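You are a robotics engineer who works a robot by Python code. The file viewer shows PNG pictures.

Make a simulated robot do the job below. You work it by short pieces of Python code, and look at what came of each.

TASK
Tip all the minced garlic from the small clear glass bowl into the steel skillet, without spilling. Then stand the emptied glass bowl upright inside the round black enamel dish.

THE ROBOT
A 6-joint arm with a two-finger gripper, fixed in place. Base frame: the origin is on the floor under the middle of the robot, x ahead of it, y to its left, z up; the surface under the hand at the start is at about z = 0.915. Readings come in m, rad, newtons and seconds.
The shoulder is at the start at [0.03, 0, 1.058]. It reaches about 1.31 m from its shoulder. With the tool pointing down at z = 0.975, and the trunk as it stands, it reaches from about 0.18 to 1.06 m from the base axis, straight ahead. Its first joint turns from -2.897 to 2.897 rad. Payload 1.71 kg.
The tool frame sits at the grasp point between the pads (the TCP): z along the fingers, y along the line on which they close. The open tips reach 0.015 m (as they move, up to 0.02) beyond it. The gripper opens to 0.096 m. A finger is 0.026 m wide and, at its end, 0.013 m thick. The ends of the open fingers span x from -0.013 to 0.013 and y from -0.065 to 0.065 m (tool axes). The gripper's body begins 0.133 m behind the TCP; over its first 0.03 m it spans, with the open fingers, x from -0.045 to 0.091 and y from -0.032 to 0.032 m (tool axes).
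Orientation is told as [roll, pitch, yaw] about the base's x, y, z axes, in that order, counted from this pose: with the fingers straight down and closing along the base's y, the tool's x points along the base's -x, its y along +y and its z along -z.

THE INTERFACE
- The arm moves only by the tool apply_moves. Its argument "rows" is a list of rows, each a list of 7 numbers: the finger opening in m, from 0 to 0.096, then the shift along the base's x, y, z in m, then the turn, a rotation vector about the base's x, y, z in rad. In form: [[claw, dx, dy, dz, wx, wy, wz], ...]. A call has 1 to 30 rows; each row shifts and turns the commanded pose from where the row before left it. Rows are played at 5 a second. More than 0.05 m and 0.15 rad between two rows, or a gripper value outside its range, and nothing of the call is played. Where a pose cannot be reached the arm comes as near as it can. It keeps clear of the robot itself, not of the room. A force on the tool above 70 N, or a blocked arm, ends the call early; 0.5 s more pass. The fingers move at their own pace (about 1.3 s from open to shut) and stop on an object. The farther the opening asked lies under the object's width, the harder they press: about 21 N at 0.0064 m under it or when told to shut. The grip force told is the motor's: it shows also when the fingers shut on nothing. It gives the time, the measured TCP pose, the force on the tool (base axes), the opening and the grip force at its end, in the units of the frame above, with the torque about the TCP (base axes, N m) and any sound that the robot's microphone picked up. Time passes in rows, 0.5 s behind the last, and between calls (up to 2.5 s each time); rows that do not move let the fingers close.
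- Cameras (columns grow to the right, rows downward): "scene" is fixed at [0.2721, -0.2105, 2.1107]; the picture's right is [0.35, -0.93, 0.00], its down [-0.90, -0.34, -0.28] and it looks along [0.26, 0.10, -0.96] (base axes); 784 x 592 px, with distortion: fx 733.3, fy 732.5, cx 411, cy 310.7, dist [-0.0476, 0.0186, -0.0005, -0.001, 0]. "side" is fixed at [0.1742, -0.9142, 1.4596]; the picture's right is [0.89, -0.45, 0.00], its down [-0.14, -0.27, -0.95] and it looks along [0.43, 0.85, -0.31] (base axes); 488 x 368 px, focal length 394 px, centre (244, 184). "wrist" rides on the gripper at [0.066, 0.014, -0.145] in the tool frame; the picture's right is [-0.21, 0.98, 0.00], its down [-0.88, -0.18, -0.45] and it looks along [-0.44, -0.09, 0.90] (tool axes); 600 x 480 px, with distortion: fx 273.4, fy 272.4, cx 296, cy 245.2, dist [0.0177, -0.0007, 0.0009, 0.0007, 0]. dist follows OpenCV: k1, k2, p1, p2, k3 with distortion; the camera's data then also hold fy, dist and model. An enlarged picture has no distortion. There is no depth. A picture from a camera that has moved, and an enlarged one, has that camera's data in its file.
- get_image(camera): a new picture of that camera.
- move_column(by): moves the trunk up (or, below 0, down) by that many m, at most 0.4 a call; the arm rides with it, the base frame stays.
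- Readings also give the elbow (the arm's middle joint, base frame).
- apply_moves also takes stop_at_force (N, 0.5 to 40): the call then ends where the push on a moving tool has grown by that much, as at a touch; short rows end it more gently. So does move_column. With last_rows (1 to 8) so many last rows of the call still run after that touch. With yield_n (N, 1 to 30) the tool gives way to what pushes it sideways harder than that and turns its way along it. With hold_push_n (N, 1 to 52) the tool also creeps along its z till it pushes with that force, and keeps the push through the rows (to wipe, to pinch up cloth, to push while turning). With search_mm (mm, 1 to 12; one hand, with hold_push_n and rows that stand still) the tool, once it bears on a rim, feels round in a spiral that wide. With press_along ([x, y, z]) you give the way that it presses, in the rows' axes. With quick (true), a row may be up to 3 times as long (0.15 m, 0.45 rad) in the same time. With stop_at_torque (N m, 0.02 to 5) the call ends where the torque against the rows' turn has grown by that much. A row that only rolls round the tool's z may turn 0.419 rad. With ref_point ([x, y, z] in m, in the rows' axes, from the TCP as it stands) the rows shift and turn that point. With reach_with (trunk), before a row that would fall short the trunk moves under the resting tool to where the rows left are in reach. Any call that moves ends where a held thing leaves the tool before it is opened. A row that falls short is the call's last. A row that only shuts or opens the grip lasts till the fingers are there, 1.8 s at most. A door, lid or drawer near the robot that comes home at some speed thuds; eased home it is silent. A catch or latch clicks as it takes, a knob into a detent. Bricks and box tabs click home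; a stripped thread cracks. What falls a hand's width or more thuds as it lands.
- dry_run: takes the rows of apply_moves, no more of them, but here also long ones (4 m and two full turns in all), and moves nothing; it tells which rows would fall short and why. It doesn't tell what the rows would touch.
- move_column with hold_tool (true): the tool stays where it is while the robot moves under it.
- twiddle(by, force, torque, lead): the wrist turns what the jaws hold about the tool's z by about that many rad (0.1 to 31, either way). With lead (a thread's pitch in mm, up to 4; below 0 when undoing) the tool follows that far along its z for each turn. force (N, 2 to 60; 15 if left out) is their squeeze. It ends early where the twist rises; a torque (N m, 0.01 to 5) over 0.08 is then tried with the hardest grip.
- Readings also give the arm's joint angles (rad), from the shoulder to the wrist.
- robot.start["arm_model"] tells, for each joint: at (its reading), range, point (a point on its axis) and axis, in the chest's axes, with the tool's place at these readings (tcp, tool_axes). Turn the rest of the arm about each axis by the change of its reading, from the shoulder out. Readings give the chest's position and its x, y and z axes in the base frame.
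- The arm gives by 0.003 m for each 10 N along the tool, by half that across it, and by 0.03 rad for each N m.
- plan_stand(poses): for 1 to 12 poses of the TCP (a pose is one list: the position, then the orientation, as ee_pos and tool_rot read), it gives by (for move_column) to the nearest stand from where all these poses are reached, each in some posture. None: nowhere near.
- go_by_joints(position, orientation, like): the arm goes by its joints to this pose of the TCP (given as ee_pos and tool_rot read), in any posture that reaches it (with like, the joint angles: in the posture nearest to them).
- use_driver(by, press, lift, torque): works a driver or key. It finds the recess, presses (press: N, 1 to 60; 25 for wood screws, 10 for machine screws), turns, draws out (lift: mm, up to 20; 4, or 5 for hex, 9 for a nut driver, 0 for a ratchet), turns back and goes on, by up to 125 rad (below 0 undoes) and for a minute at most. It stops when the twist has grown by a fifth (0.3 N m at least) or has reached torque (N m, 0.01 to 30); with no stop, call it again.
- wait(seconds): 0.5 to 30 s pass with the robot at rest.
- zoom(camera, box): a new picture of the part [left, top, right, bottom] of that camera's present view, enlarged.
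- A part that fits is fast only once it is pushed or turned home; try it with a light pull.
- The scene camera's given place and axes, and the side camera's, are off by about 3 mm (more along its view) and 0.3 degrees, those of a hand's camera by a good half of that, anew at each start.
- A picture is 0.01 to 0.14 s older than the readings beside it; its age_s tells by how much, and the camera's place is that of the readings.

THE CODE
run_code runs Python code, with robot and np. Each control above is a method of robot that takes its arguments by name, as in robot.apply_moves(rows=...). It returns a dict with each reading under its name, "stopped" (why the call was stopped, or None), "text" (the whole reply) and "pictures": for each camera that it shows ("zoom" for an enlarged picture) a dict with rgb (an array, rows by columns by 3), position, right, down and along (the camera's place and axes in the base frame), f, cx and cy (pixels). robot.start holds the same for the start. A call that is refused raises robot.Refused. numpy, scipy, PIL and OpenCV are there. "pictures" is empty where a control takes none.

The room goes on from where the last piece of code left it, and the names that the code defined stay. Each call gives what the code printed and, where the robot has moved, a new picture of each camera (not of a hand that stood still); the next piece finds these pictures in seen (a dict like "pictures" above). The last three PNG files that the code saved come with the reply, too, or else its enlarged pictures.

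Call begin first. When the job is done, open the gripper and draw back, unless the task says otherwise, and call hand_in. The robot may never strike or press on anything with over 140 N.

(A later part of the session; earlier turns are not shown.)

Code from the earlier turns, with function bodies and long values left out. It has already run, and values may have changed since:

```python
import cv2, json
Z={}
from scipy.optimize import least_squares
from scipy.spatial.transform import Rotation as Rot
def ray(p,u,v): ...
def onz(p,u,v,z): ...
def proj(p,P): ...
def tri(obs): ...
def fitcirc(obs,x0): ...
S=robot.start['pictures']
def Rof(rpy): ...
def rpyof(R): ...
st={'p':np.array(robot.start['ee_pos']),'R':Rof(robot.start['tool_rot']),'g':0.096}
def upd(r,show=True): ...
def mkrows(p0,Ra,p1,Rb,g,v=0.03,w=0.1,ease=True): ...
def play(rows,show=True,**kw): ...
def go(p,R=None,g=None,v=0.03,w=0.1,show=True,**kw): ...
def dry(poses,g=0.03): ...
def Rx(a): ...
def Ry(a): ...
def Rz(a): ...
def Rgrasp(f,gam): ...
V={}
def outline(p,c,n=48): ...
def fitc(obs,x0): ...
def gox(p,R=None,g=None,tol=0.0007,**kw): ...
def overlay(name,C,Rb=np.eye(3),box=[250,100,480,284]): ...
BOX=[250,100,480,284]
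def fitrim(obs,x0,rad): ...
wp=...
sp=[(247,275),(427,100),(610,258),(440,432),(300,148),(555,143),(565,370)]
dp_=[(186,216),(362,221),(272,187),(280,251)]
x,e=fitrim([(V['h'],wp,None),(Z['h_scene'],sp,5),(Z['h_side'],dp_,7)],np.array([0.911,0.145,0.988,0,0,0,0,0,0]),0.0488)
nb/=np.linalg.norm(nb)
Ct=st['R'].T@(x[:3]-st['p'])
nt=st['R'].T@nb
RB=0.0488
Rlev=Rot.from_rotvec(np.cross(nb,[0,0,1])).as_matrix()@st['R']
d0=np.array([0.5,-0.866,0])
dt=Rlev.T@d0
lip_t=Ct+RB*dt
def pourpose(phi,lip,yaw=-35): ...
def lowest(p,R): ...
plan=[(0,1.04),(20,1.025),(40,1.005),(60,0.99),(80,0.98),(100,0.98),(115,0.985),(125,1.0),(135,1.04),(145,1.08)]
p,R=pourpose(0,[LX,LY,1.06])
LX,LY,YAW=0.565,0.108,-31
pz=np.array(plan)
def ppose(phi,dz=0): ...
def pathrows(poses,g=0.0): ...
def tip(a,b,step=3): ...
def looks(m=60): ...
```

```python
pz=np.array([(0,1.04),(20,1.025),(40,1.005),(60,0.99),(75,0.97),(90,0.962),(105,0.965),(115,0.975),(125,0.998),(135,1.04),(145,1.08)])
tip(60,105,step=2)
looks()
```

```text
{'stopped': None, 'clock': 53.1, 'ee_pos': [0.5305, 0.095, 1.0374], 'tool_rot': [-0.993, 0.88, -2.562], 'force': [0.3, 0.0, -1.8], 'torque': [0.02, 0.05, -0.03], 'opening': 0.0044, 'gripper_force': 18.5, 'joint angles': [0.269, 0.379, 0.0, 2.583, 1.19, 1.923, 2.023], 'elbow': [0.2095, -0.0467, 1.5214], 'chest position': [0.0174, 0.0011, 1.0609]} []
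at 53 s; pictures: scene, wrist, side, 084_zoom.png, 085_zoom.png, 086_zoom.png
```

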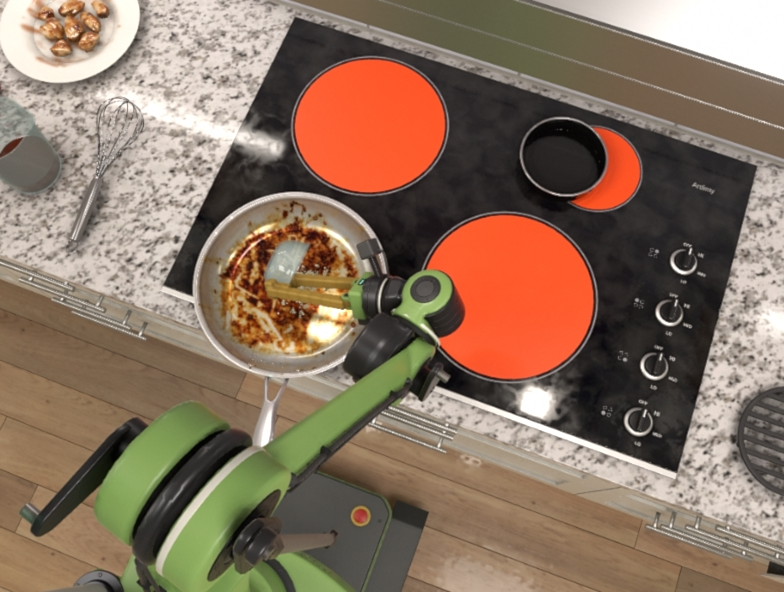

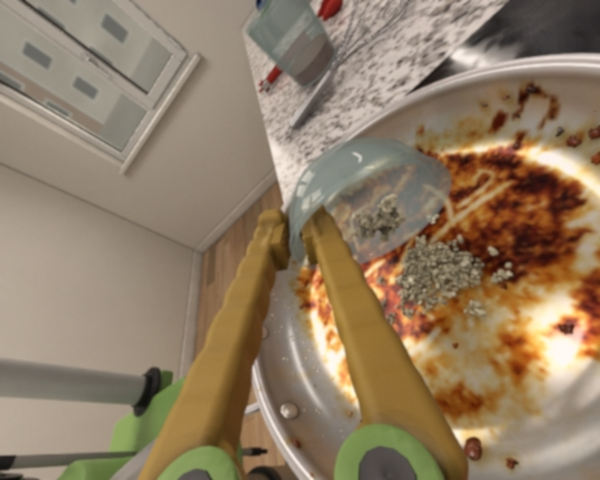

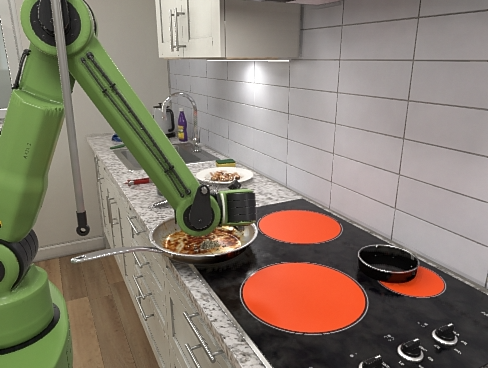

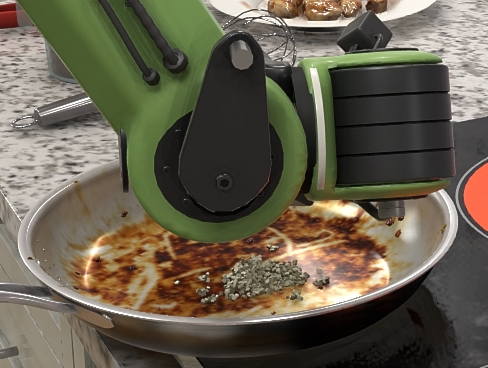

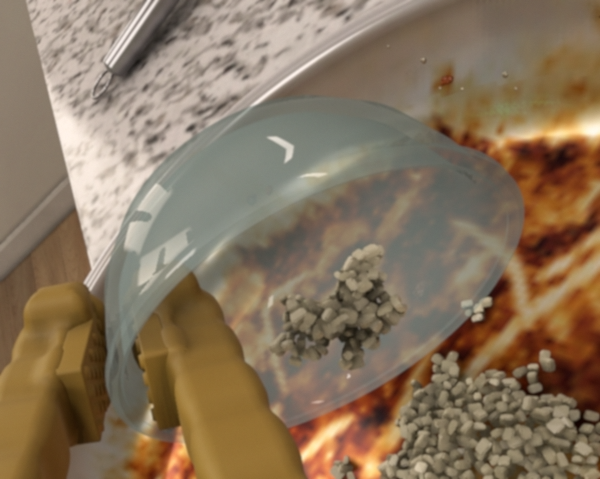

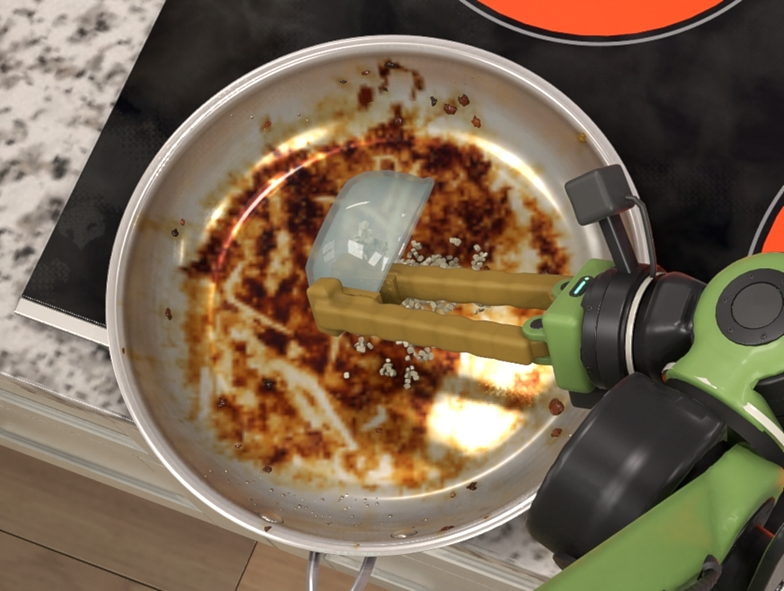

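```python
tip(105,127,step=1.5)
upd(robot.wait(seconds=1))
looks()
```

```text
{'stopped': None, 'clock': 57.3, 'ee_pos': [0.5303, 0.0682, 1.0689], 'tool_rot': [-1.617, 1.017, -3.072], 'force': [0.4, -0.1, -1.6], 'torque': [-0.02, 0.04, -0.02], 'opening': 0.0044, 'gripper_force': 19.1, 'joint angles': [0.342, 0.531, 0.0, 2.717, 1.597, 2.023, 2.122], 'elbow': [0.2661, -0.0849, 1.4902], 'chest position': [0.0173, 0.0011, 1.0609]} []
{'stopped': None, 'clock': 58.4, 'ee_pos': [0.5306, 0.0679, 1.0686], 'tool_rot': [-1.617, 1.017, -3.072], 'force': [1.0, 0.2, -0.7], 'torque': [-0.05, 0.07, -0.05], 'opening': 0.0044, 'gripper_force': 18.9, 'joint angles': [0.342, 0.531, 0.0, 2.717, 1.597, 2.023, 2.122], 'elbow': [0.2661, -0.0849, 1.4902], 'chest position': [0.0173, 0.0011, 1.0609]} []
at 58 s; pictures: scene, wrist, side, 090_zoom.png, 091_zoom.png, 092_zoom.png
```

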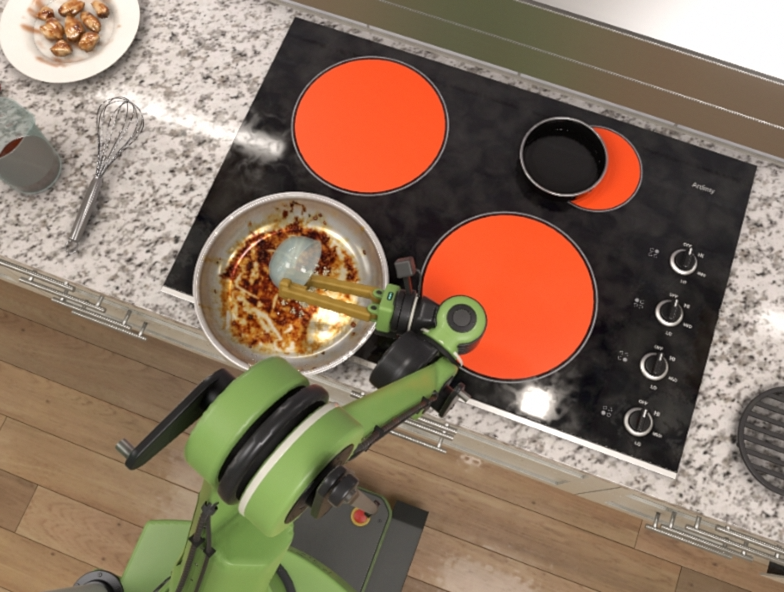

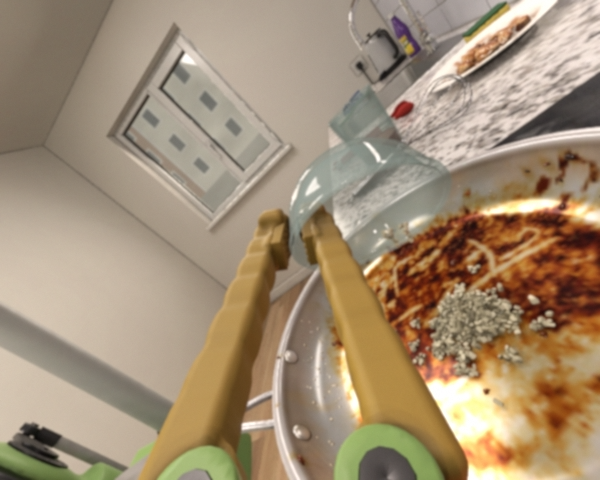

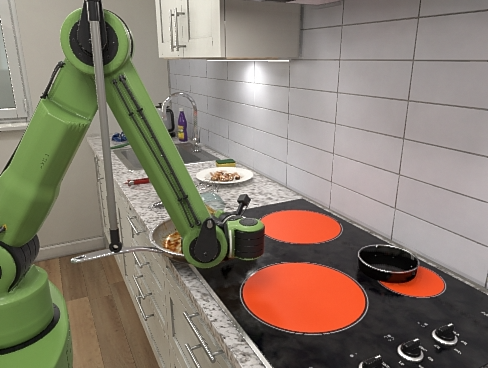

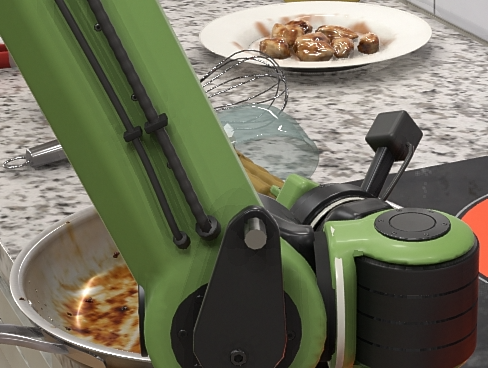

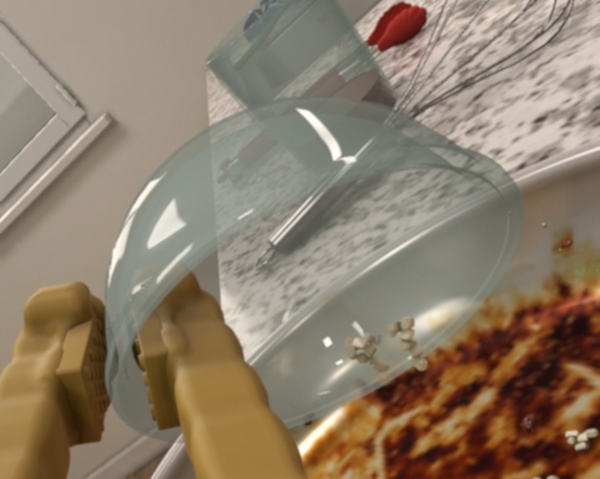

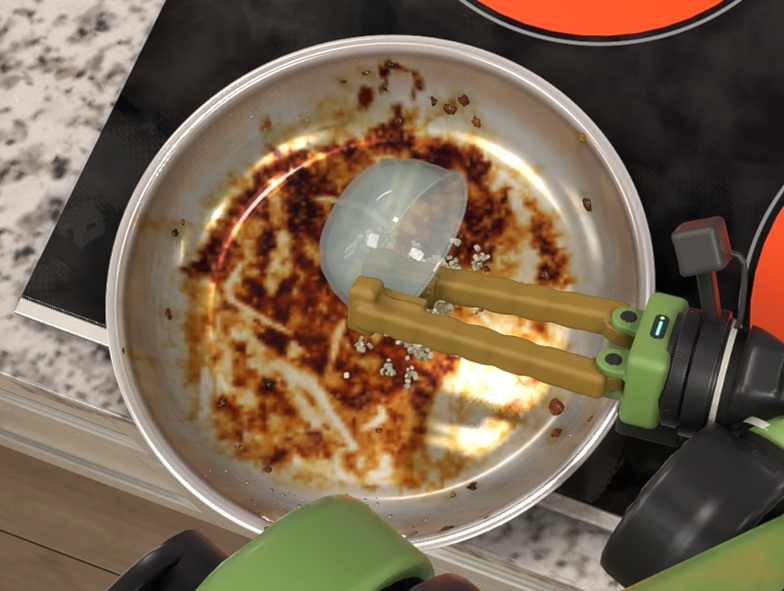

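```python
poses=[pourpose(f,[LX,LY,np.interp(f,pz[:,0],pz[:,1])],np.interp(f,[127,135,145],[-31,-36,-37])) for f in np.linspace(127,142,11)[1:]]
for p,R in poses[::3]: print(np.round(p,3),np.round(p-0.255*R[:,2],3))
d=dry(poses,g=0.0)
if 'every row' in d['text']:
    play(pathrows(poses));upd(robot.wait(seconds=1.5))
    looks()
```

```text
[0.529 0.068 1.073] [ 0.552 -0.186  1.061]
[0.526 0.065 1.089] [ 0.537 -0.188  1.057]
[0.525 0.062 1.103] [ 0.529 -0.188  1.052]
[0.524 0.058 1.117] [ 0.527 -0.187  1.046]
every row is in reach
{'stopped': None, 'clock': 61.6, 'ee_pos': [0.5233, 0.0589, 1.1165], 'tool_rot': [-2.1, 0.977, 2.704], 'force': [0.6, -0.9, -1.1], 'torque': [-0.04, 0.04, 0.05], 'opening': 0.0044, 'gripper_force': 19.0, 'joint angles': [0.367, 0.545, 0.0, 2.8, 1.878, 1.939, 2.194], 'elbow': [0.2711, -0.0936, 1.4865], 'chest position': [0.0173, 0.001, 1.0609]} []
{'stopped': None, 'clock': 63.1, 'ee_pos': [0.5233, 0.059, 1.1165], 'tool_rot': [-2.1, 0.977, 2.704], 'force': [-0.7, -0.4, -1.4], 'torque': [0.02, 0.04, -0.05], 'opening': 0.0044, 'gripper_force': 18.7, 'joint angles': [0.367, 0.545, 0.0, 2.8, 1.878, 1.939, 2.194], 'elbow': [0.2711, -0.0936, 1.4865], 'chest position': [0.0173, 0.0011, 1.0609]} []
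at 63 s; pictures: scene, wrist, side, 097_zoom.png, 098_zoom.png, 099_zoom.png
```

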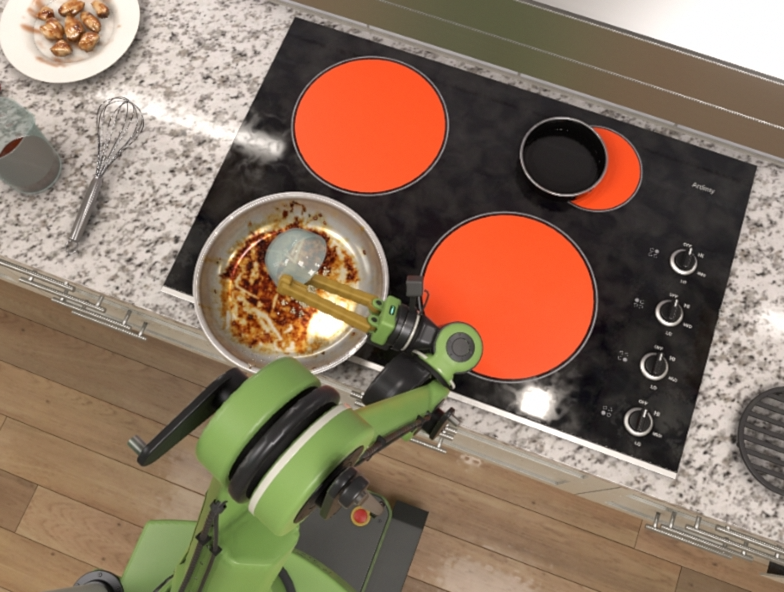

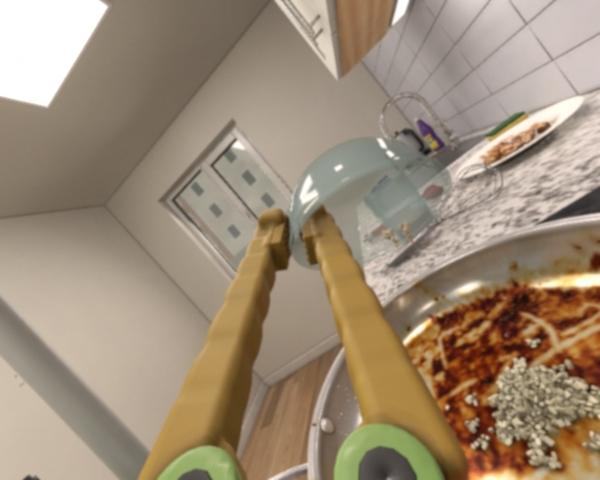

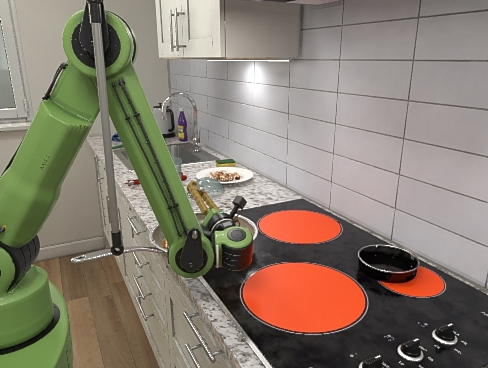

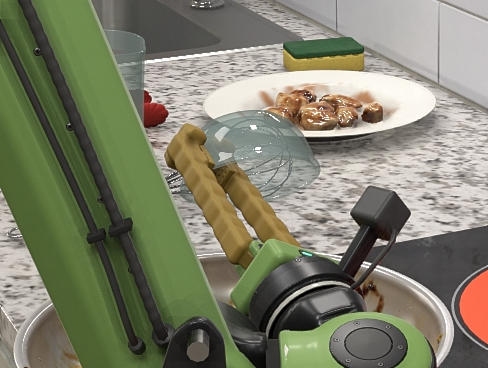

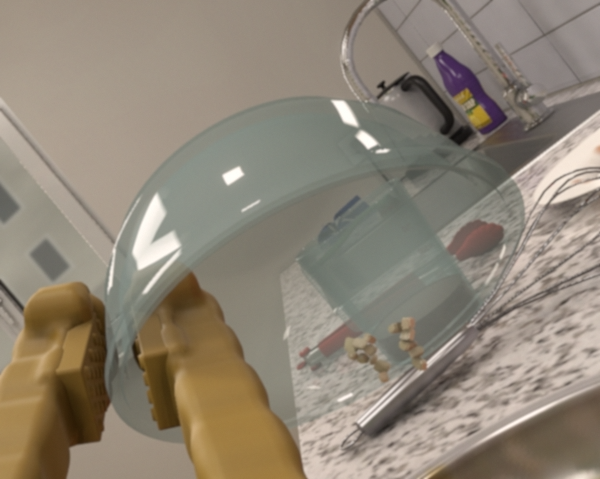

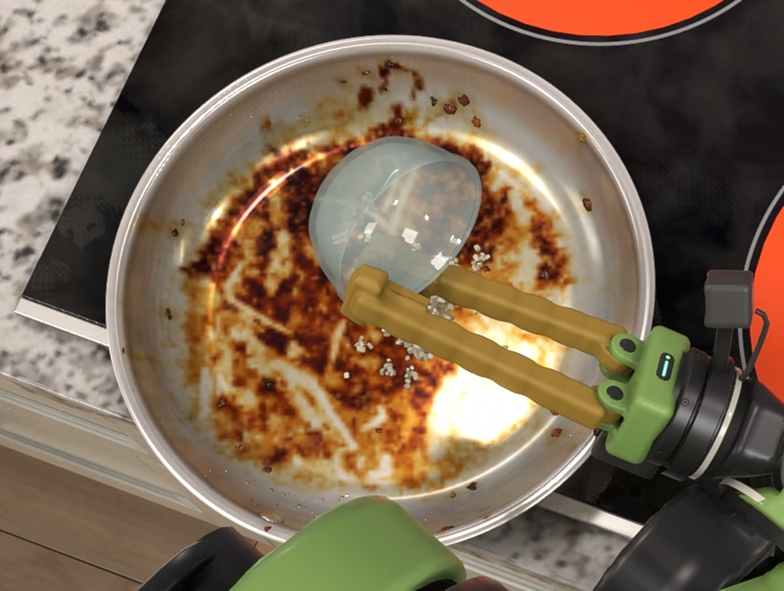

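```python
a=0.03
sv=np.array([0,0.25,0.97])*a
rows=[]
for i in range(4): rows+= [[0.0]+list(sv)+[0,0,0],[0.0]+list(-sv)+[0,0,0]]
rows+=[[0.0,0,0,0,0,0,0]]*2
r=play(rows);print(r['text'])
looks()
```

```text
{'stopped': None, 'clock': 65.2, 'ee_pos': [0.5235, 0.0584, 1.1162], 'tool_rot': [-2.1, 0.977, 2.704], 'force': [0.3, -0.7, -0.4], 'torque': [-0.03, 0.01, 0.0], 'opening': 0.0044, 'gripper_force': 18.9, 'joint angles': [0.367, 0.545, 0.0, 2.798, 1.876, 1.939, 2.194], 'elbow': [0.2725, -0.092, 1.4864], 'chest position': [0.0175, 0.0011, 1.0609]} []
clock: 65.2
ee_pos: [0.5235, 0.0584, 1.1162]
tool_rot: [-2.1, 0.977, 2.704]
force: [0.3, -0.7, -0.4]
mean force: [-0.02, 0.09, -2.02]
torque: [-0.03, 0.01, 0.0]
opening: 0.0044
gripper_force: 18.9
joint angles: [0.367, 0.545, 0.0, 2.798, 1.876, 1.939, 2.194]
elbow: [0.2725, -0.092, 1.4864]
joints allow a turn about the tool's z of: [0.698, -1.571]
trunk travel left (down, up): [-0.225, 0.165]
chest position: [0.0175, 0.0011, 1.0609]
chest axes: [[0.9999, 0.0, -0.016], [0.0, 1.0, 0.0], [0.016, 0.0, 0.9999]]
at 65 s; pictures: scene, wrist, side, 102_zoom.png, 103_zoom.png, 104_zoom.png
```

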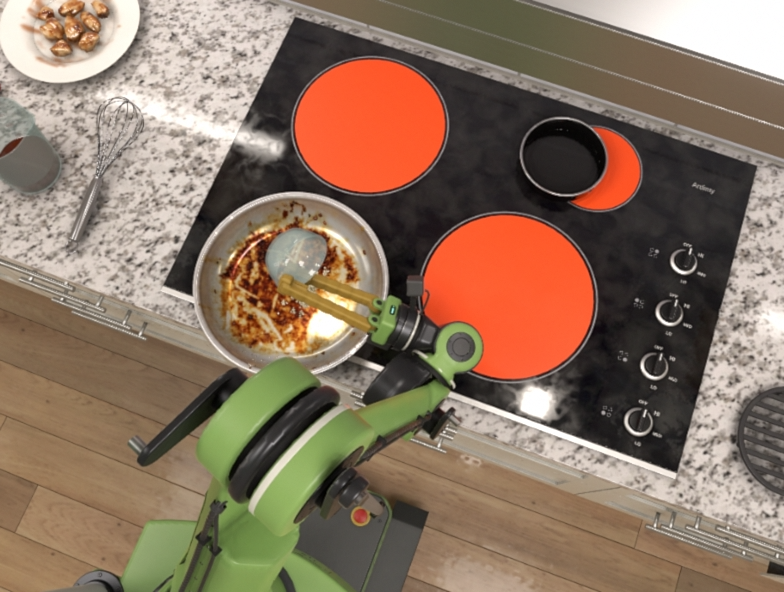

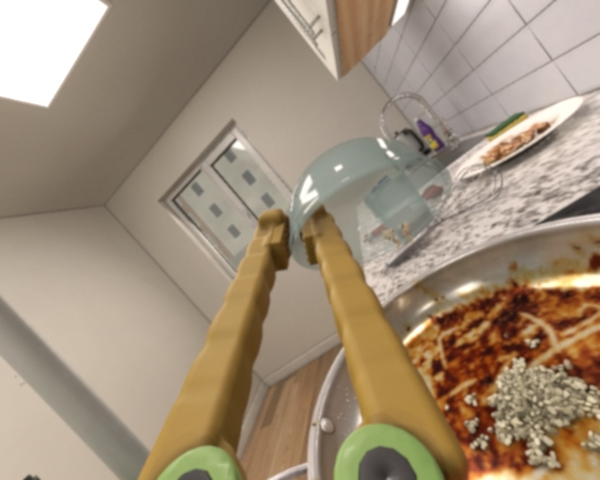

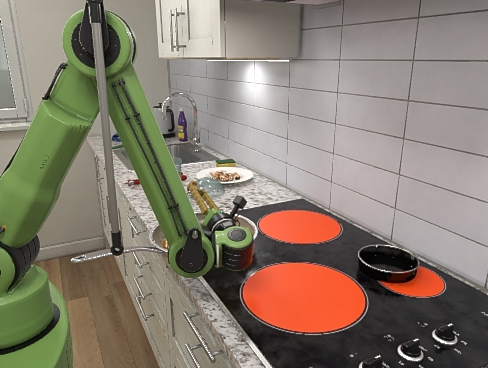

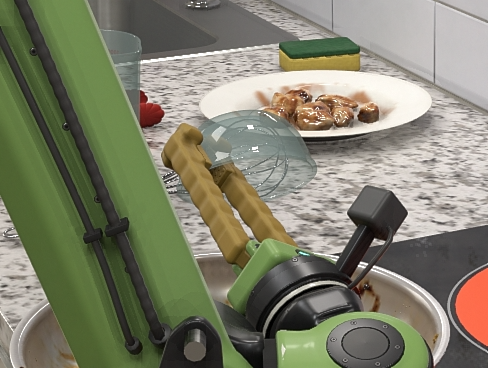

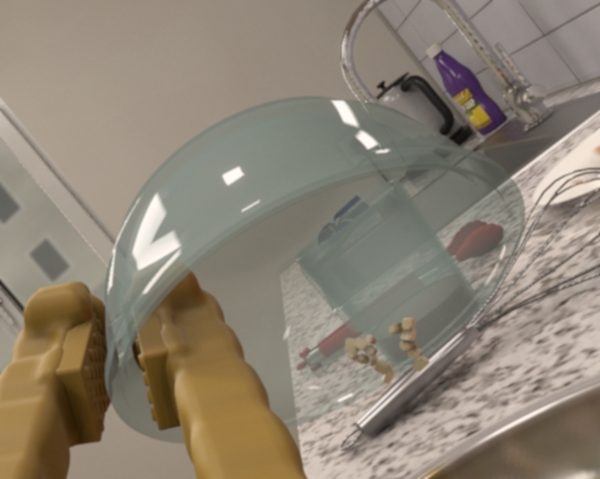

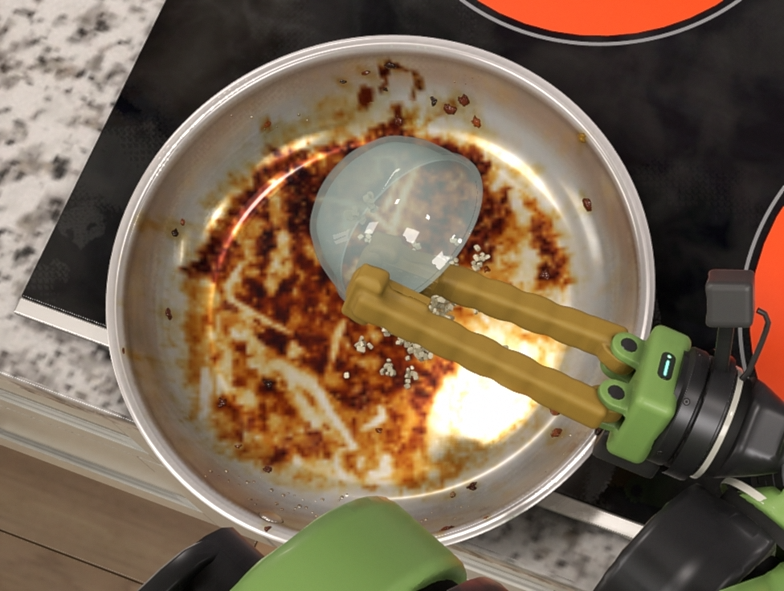

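```python
p,R=pourpose(145,[LX,LY-0.02,1.085],-37)
print(np.round(p-0.255*R[:,2],3))
go(p,R,v=0.01,w=0.03)
n=st['R']@nt;print(n)
sv=-n*0.065
rows=[]
for i in range(3): rows+= [[0.0]+list(sv)+[0,0,0],[0.0]+list(-sv)+[0,0,0]]
rows+=[[0.0,0,0,0,0,0,0]]*2
print(robot.dry_run(rows=[[float(x) for x in q] for q in rows])['text'])
r=play(rows,quick=True);print(r['text'])
looks()
```

```text
[ 0.526 -0.205  1.048]
{'stopped': None, 'clock': 66.9, 'ee_pos': [0.5235, 0.0354, 1.1312], 'tool_rot': [-2.182, 0.962, 2.634], 'force': [-0.2, 0.2, -2.0], 'torque': [0.03, 0.07, 0.04], 'opening': 0.0044, 'gripper_force': 18.7, 'joint angles': [0.398, 0.543, 0.0, 2.779, 1.934, 1.965, 2.218], 'elbow': [0.2676, -0.101, 1.4901], 'chest position': [0.0175, 0.0011, 1.0609]} []
[-0.06866294 -0.56934084 -0.81922915]
every row is in reach
{'stopped': None, 'clock': 69.0, 'ee_pos': [0.5219, 0.0351, 1.1308], 'tool_rot': [-2.177, 0.966, 2.636], 'force': [0.1, -0.5, -1.4], 'torque': [-0.05, 0.05, -0.01], 'opening': 0.0044, 'gripper_force': 18.5, 'joint angles': [0.403, 0.538, 0.0, 2.777, 1.93, 1.967, 2.217], 'elbow': [0.267, -0.0984, 1.4917], 'chest position': [0.0172, 0.001, 1.0609]} []
clock: 69.0
ee_pos: [0.5219, 0.0351, 1.1308]
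tool_rot: [-2.177, 0.966, 2.636]
force: [0.1, -0.5, -1.4]
mean force: [-0.34, -0.8, -1.98]
torque: [-0.05, 0.05, -0.01]
opening: 0.0044
gripper_force: 18.5
joint angles: [0.403, 0.538, 0.0, 2.777, 1.93, 1.967, 2.217]
elbow: [0.267, -0.0984, 1.4917]
joints allow a turn about the tool's z of: [0.698, -1.396]
trunk travel left (down, up): [-0.225, 0.165]
chest position: [0.0172, 0.001, 1.0609]
chest axes: [[0.9999, 0.0, -0.0156], [0.0, 1.0, 0.0], [0.0156, 0.0, 0.9999]]
at 69 s; pictures: scene, wrist, side, 109_zoom.png, 110_zoom.png, 111_zoom.png
```

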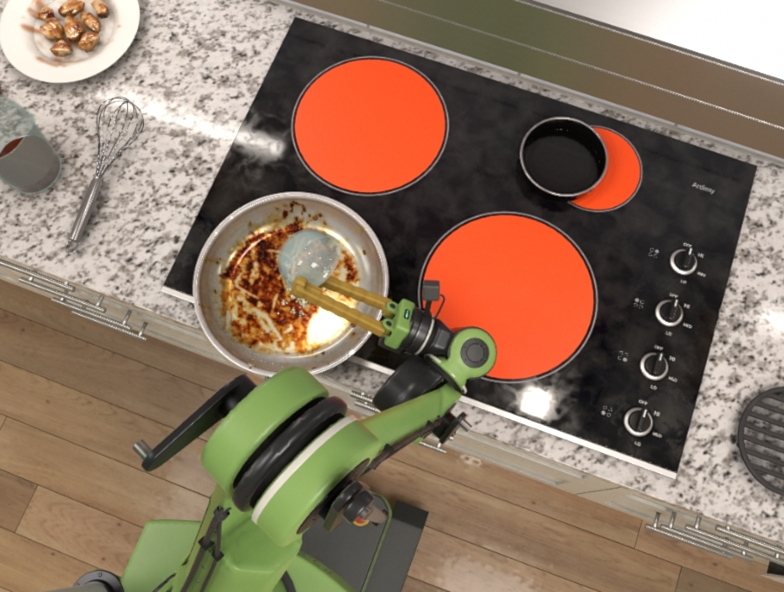

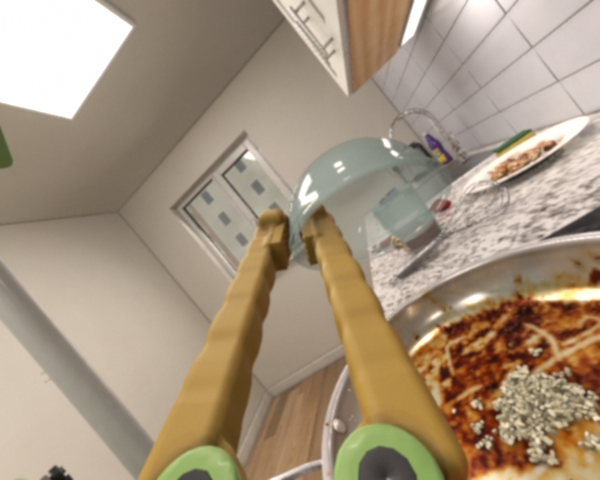

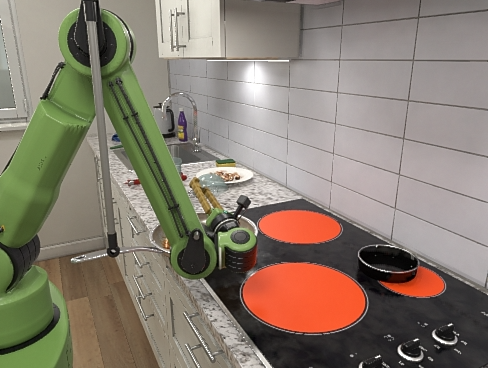

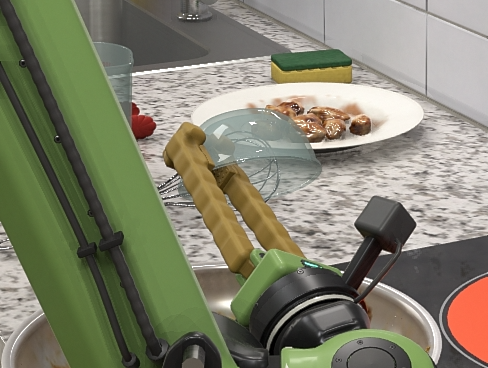

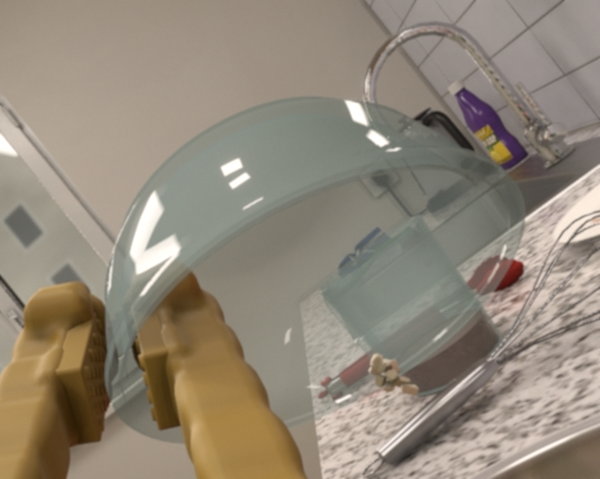

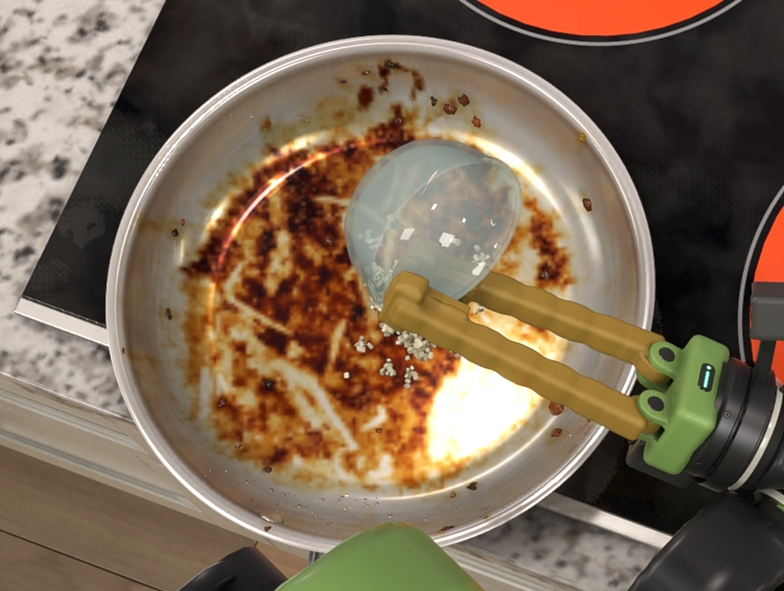

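```python
r=play(rows,quick=True)
looks()
```

```text
{'stopped': None, 'clock': 71.1, 'ee_pos': [0.5226, 0.0362, 1.132], 'tool_rot': [-2.177, 0.968, 2.636], 'force': [-0.3, -0.3, -0.5], 'torque': [-0.05, 0.02, -0.07], 'opening': 0.0044, 'gripper_force': 18.4, 'joint angles': [0.4, 0.538, 0.0, 2.777, 1.93, 1.965, 2.217], 'elbow': [0.2641, -0.1002, 1.4895], 'chest position': [0.0171, 0.0011, 1.0609]} []
at 71 s; pictures: scene, wrist, side, 114_zoom.png, 115_zoom.png, 116_zoom.png
```

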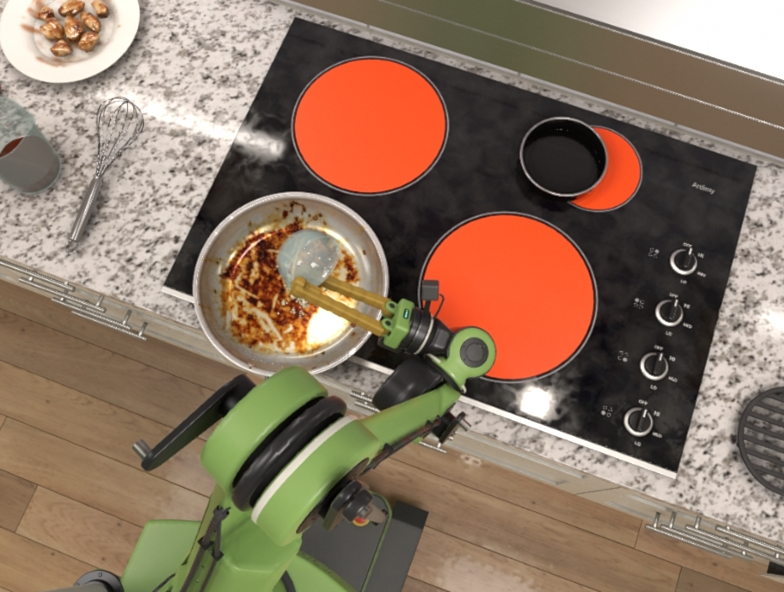

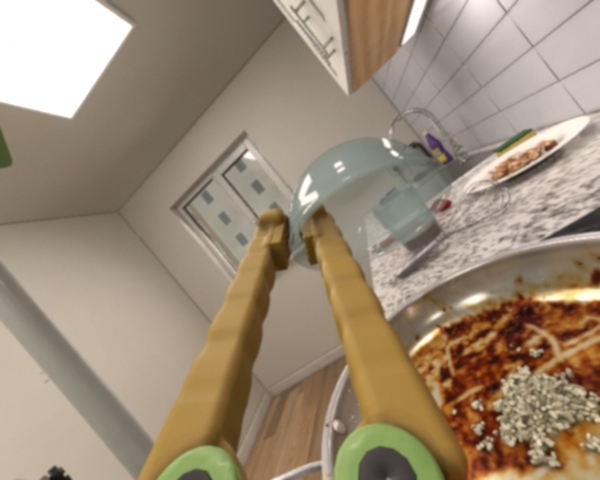

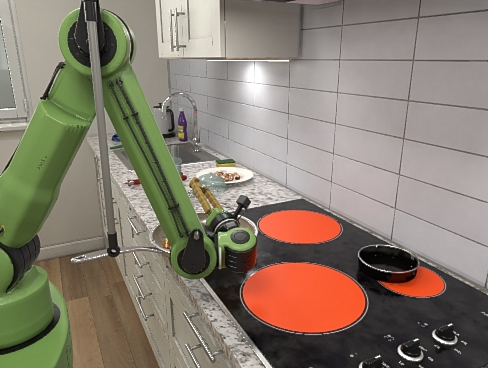

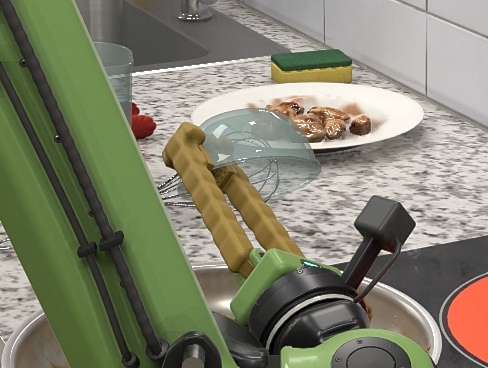

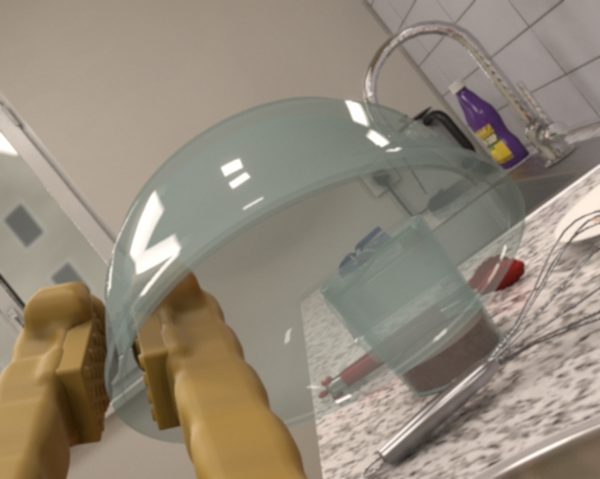

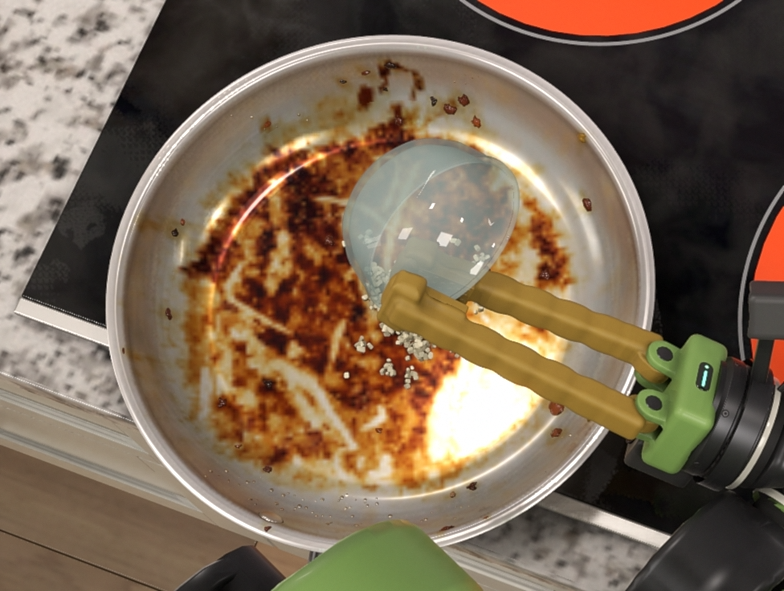

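```python
poses=[pourpose(f,[LX,np.interp(f,[70,145],[LY,LY-0.02]),np.interp(f,[70,145],[1.03,1.085])],np.interp(f,[70,110,145],[-31,-35,-37])) for f in np.linspace(145,70,21)[1:]]
d=dry(poses,g=0.0)
play(pathrows(poses))
looks(35)
```

```text
every row is in reach
{'stopped': None, 'clock': 75.6, 'ee_pos': [0.5312, 0.1368, 1.096], 'tool_rot': [-0.441, 0.441, -2.216], 'force': [0.8, -0.2, -1.8], 'torque': [0.03, 0.01, -0.02], 'opening': 0.0044, 'gripper_force': 19.0, 'joint angles': [0.009, 0.04, 0.0, 2.14, 0.602, 1.672, 2.135], 'elbow': [0.0499, 0.0001, 1.5592], 'chest position': [0.0173, 0.001, 1.0609]} []
at 76 s; pictures: scene, wrist, side, 120_zoom.png, 121_zoom.png, 122_zoom.png
```

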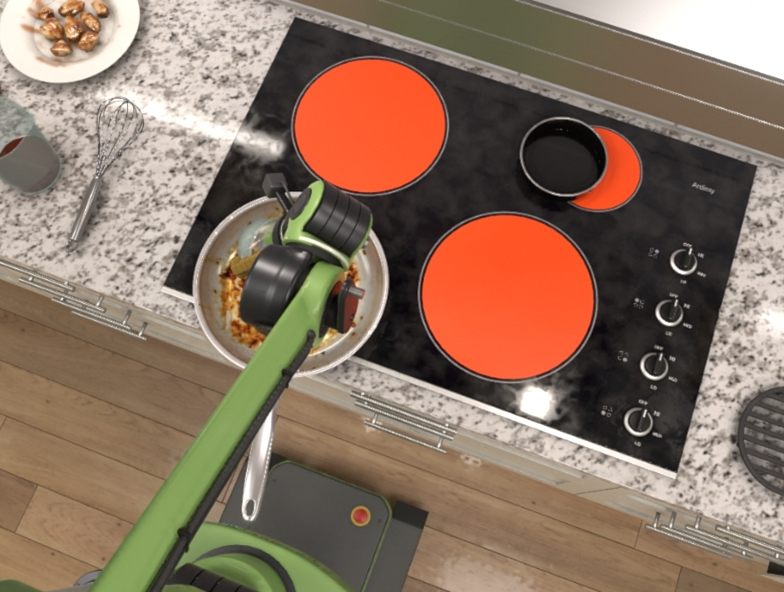

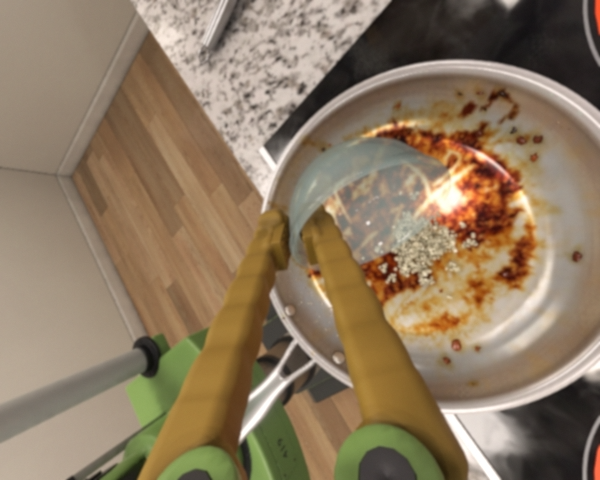

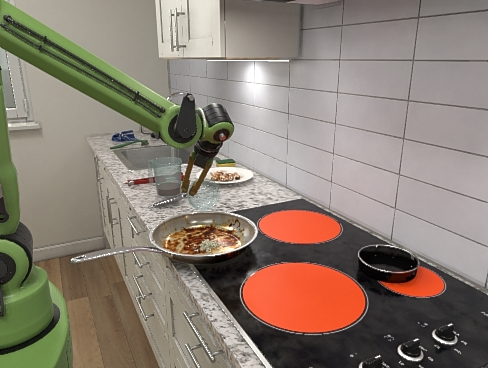

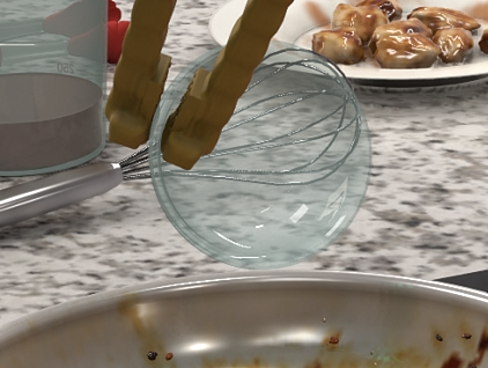

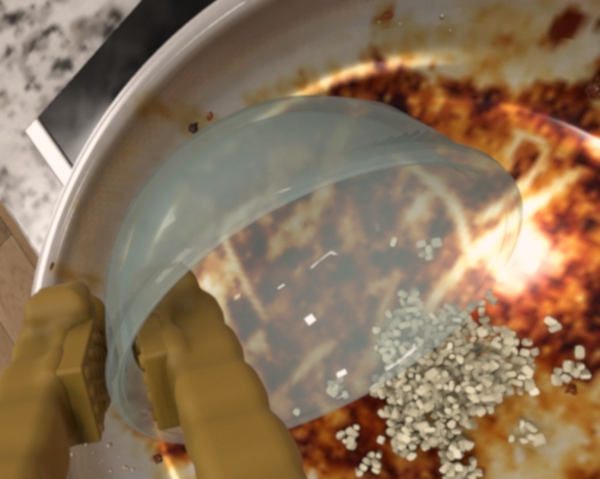

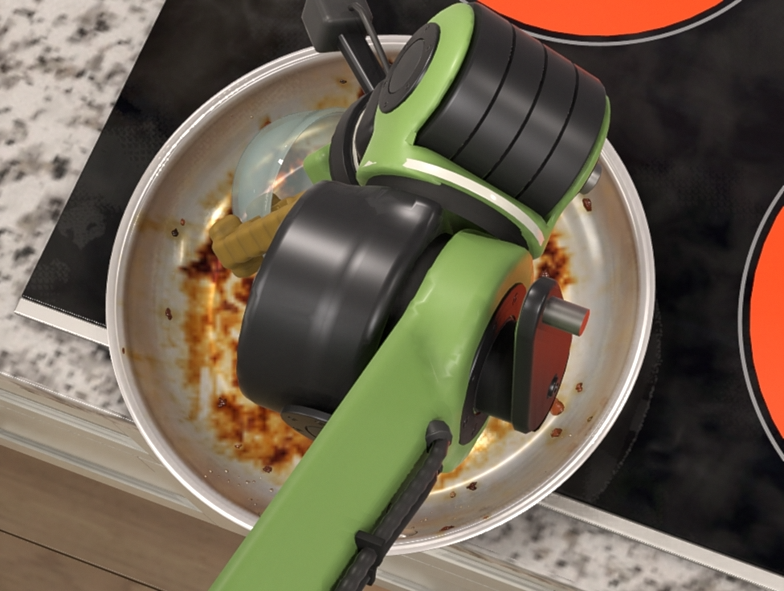

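```python
poses=[pourpose(f,[LX,LY,np.interp(f,[0,70],[1.07,1.03])],np.interp(f,[0,70],[-15,-31])) for f in np.linspace(70,0,16)[1:]]
d=dry(poses,g=0.0)
play(pathrows(poses))
upd(robot.move_column(by=0.11,hold_tool=True))
D=np.array([0.949,-0.248,0.949])
def placepose(c,z,R=None):
    R=Rlev if R is None else R
    return np.array([c[0],c[1],z])-R@Ct,R
p,R=placepose([0.90,-0.12],1.06)
d=dry([(p,R),placepose(D,1.04),placepose(D,0.96)],g=0.0)
go(p,R,v=0.025,w=0.06)
V['D1']=robot.get_image(camera='wrist')['pictures']['wrist']
u,v=proj(V['D1'],D)[0];print(u,v)
V['D1z']=robot.zoom(camera='wrist',box=[int(u-80),int(v-64),int(u+80),int(v+64)])['pictures']['zoom']
Z['s2']=robot.zoom(camera='scene',box=[170,180,420,390])['pictures']['zoom']
Z['d2']=robot.zoom(camera='scene',box=[500,100,650,220])['pictures']['zoom']
```

```text
every row is in reach
{'stopped': None, 'clock': 79.0, 'ee_pos': [0.5119, 0.1701, 1.065], 'tool_rot': [0.27, -0.591, -1.994], 'force': [0.6, 0.6, -2.4], 'torque': [0.0, 0.07, 0.0], 'opening': 0.0044, 'gripper_force': 18.8, 'joint angles': [-0.613, 0.18, 0.0, 2.215, -0.567, 1.892, 2.435], 'elbow': [0.1039, 0.0502, 1.5537], 'chest position': [0.0174, 0.0012, 1.0609]} []
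{'stopped': None, 'clock': 81.3, 'ee_pos': [0.5121, 0.1698, 1.0646], 'tool_rot': [0.266, -0.585, -1.993], 'force': [0.5, 0.6, -1.4], 'torque': [0.03, 0.02, 0.01], 'opening': 0.0044, 'gripper_force': 19.4, 'joint angles': [-0.611, 0.349, 0.0, 2.47, -0.564, 1.888, 2.435], 'elbow': [0.1687, 0.1013, 1.6384], 'chest position': [0.0173, 0.0014, 1.167]} []
every row is in reach
{'stopped': None, 'clock': 85.8, 'ee_pos': [0.8575, -0.1147, 1.0557], 'tool_rot': [0.279, -0.583, -1.732], 'force': [0.8, -0.4, -2.3], 'torque': [-0.05, 0.04, -0.04], 'opening': 0.0044, 'gripper_force': 18.8, 'joint angles': [-0.037, 0.656, 0.0, 2.258, -0.621, 1.391, 1.749], 'elbow': [0.3344, 0.0079, 1.5626], 'chest position': [0.0177, 0.0016, 1.1671]} []
356.79168412525496 193.29586617123482
at 86 s; pictures: scene, wrist, side, 130_zoom.png, 131_zoom.png, 132_zoom.png
```

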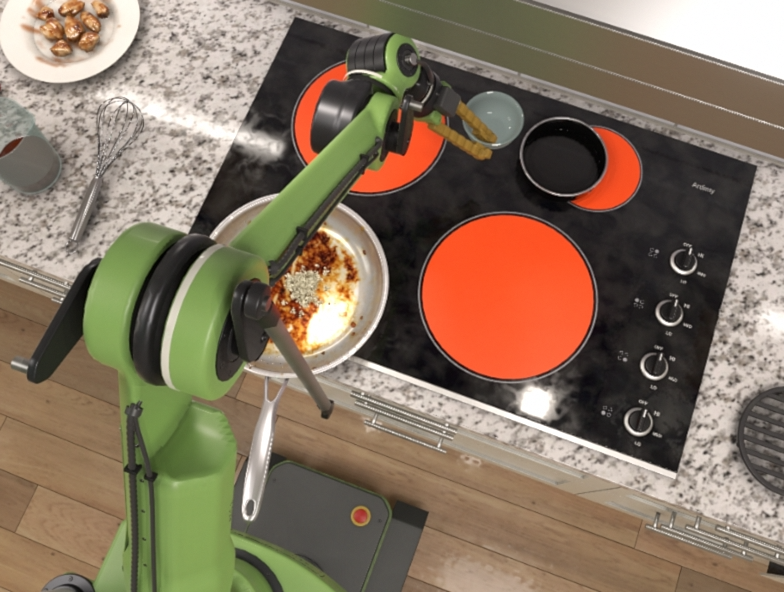

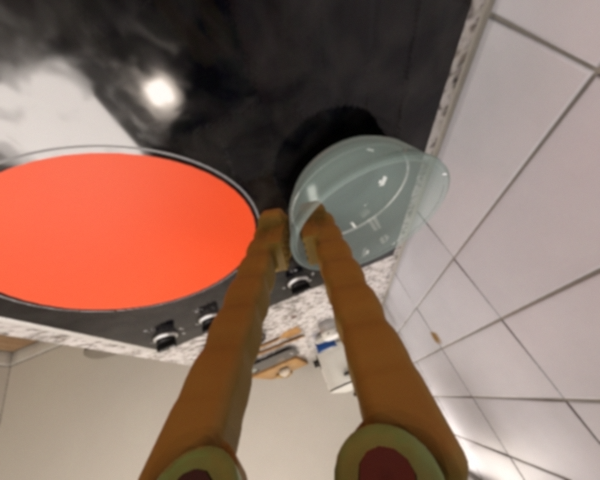

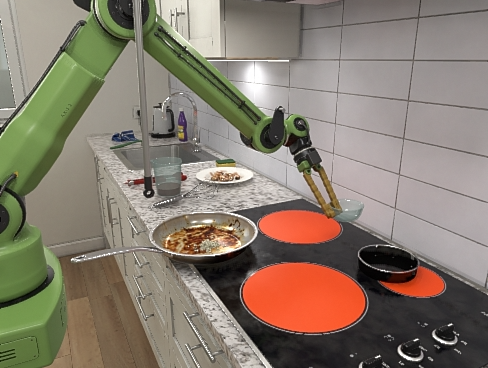

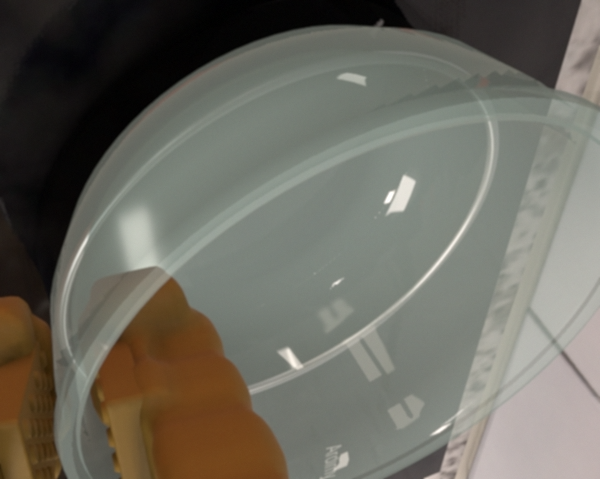

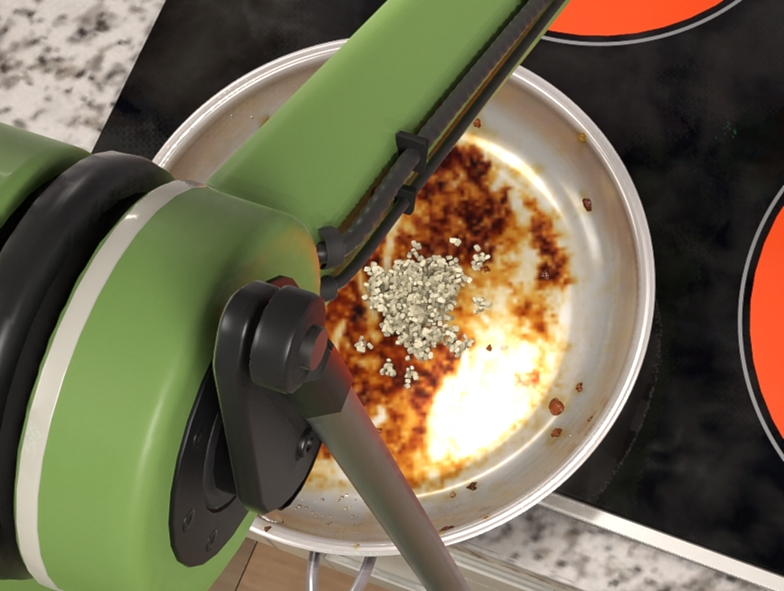

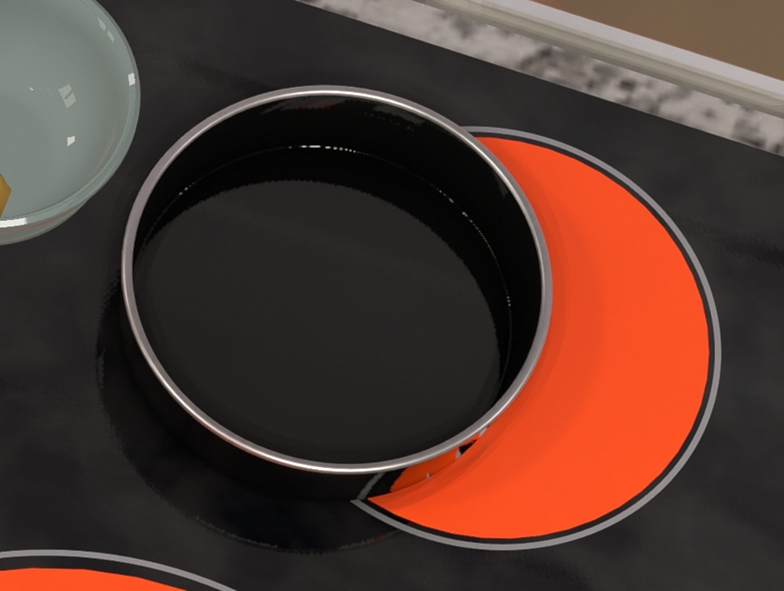

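```python
pts=[(495,140),(470,82),(390,55),(250,82),(150,160),(85,238),(65,310),(260,388),(340,350),(410,295),(470,218)]
for z in (0.945,0.95,0.955,0.96):
    P=np.array([onz(V['D1z'],u,v,z) for u,v in pts])
    s=least_squares(lambda x:np.hypot(P[:,0]-x[0],P[:,1]-x[1])-x[2],[0.95,-0.25,0.077]);print(z,np.round(s.x,4),np.round(np.abs(s.fun).max(),4))
print('scene at .952',onz(Z['d2'],336,280,0.952))
go(*placepose([0.953,-0.248],1.02),v=0.02)
V['k']=robot.zoom(camera='wrist',box=BOX)['pictures']['zoom']
Z['k_scene']=robot.zoom(camera='scene',box=[500,90,650,210])['pictures']['zoom']
Z['k_side']=robot.zoom(camera='side',box=[335,200,445,300])['pictures']['zoom']
```

```text
0.945 [ 0.942  -0.258   0.0774] 0.0032
0.95 [ 0.9397 -0.2508  0.0754] 0.0031
0.955 [ 0.9374 -0.2437  0.0734] 0.003
0.96 [ 0.935  -0.2365  0.0714] 0.003
scene at .952 [ 0.94352225 -0.24350017  0.952     ]
{'stopped': None, 'clock': 88.2, 'ee_pos': [0.9103, -0.245, 1.0139], 'tool_rot': [0.269, -0.58, -1.73], 'force': [-0.3, 0.5, -0.4], 'torque': [-0.01, 0.03, 0.02], 'opening': 0.0044, 'gripper_force': 19.2, 'joint angles': [0.126, 0.801, 0.0, 2.236, -0.588, 1.306, 1.607], 'elbow': [0.3845, -0.0449, 1.5179], 'chest position': [0.0176, 0.0013, 1.1671]} []
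at 88 s; pictures: scene, wrist, side, 135_zoom.png, 136_zoom.png, 137_zoom.png
```

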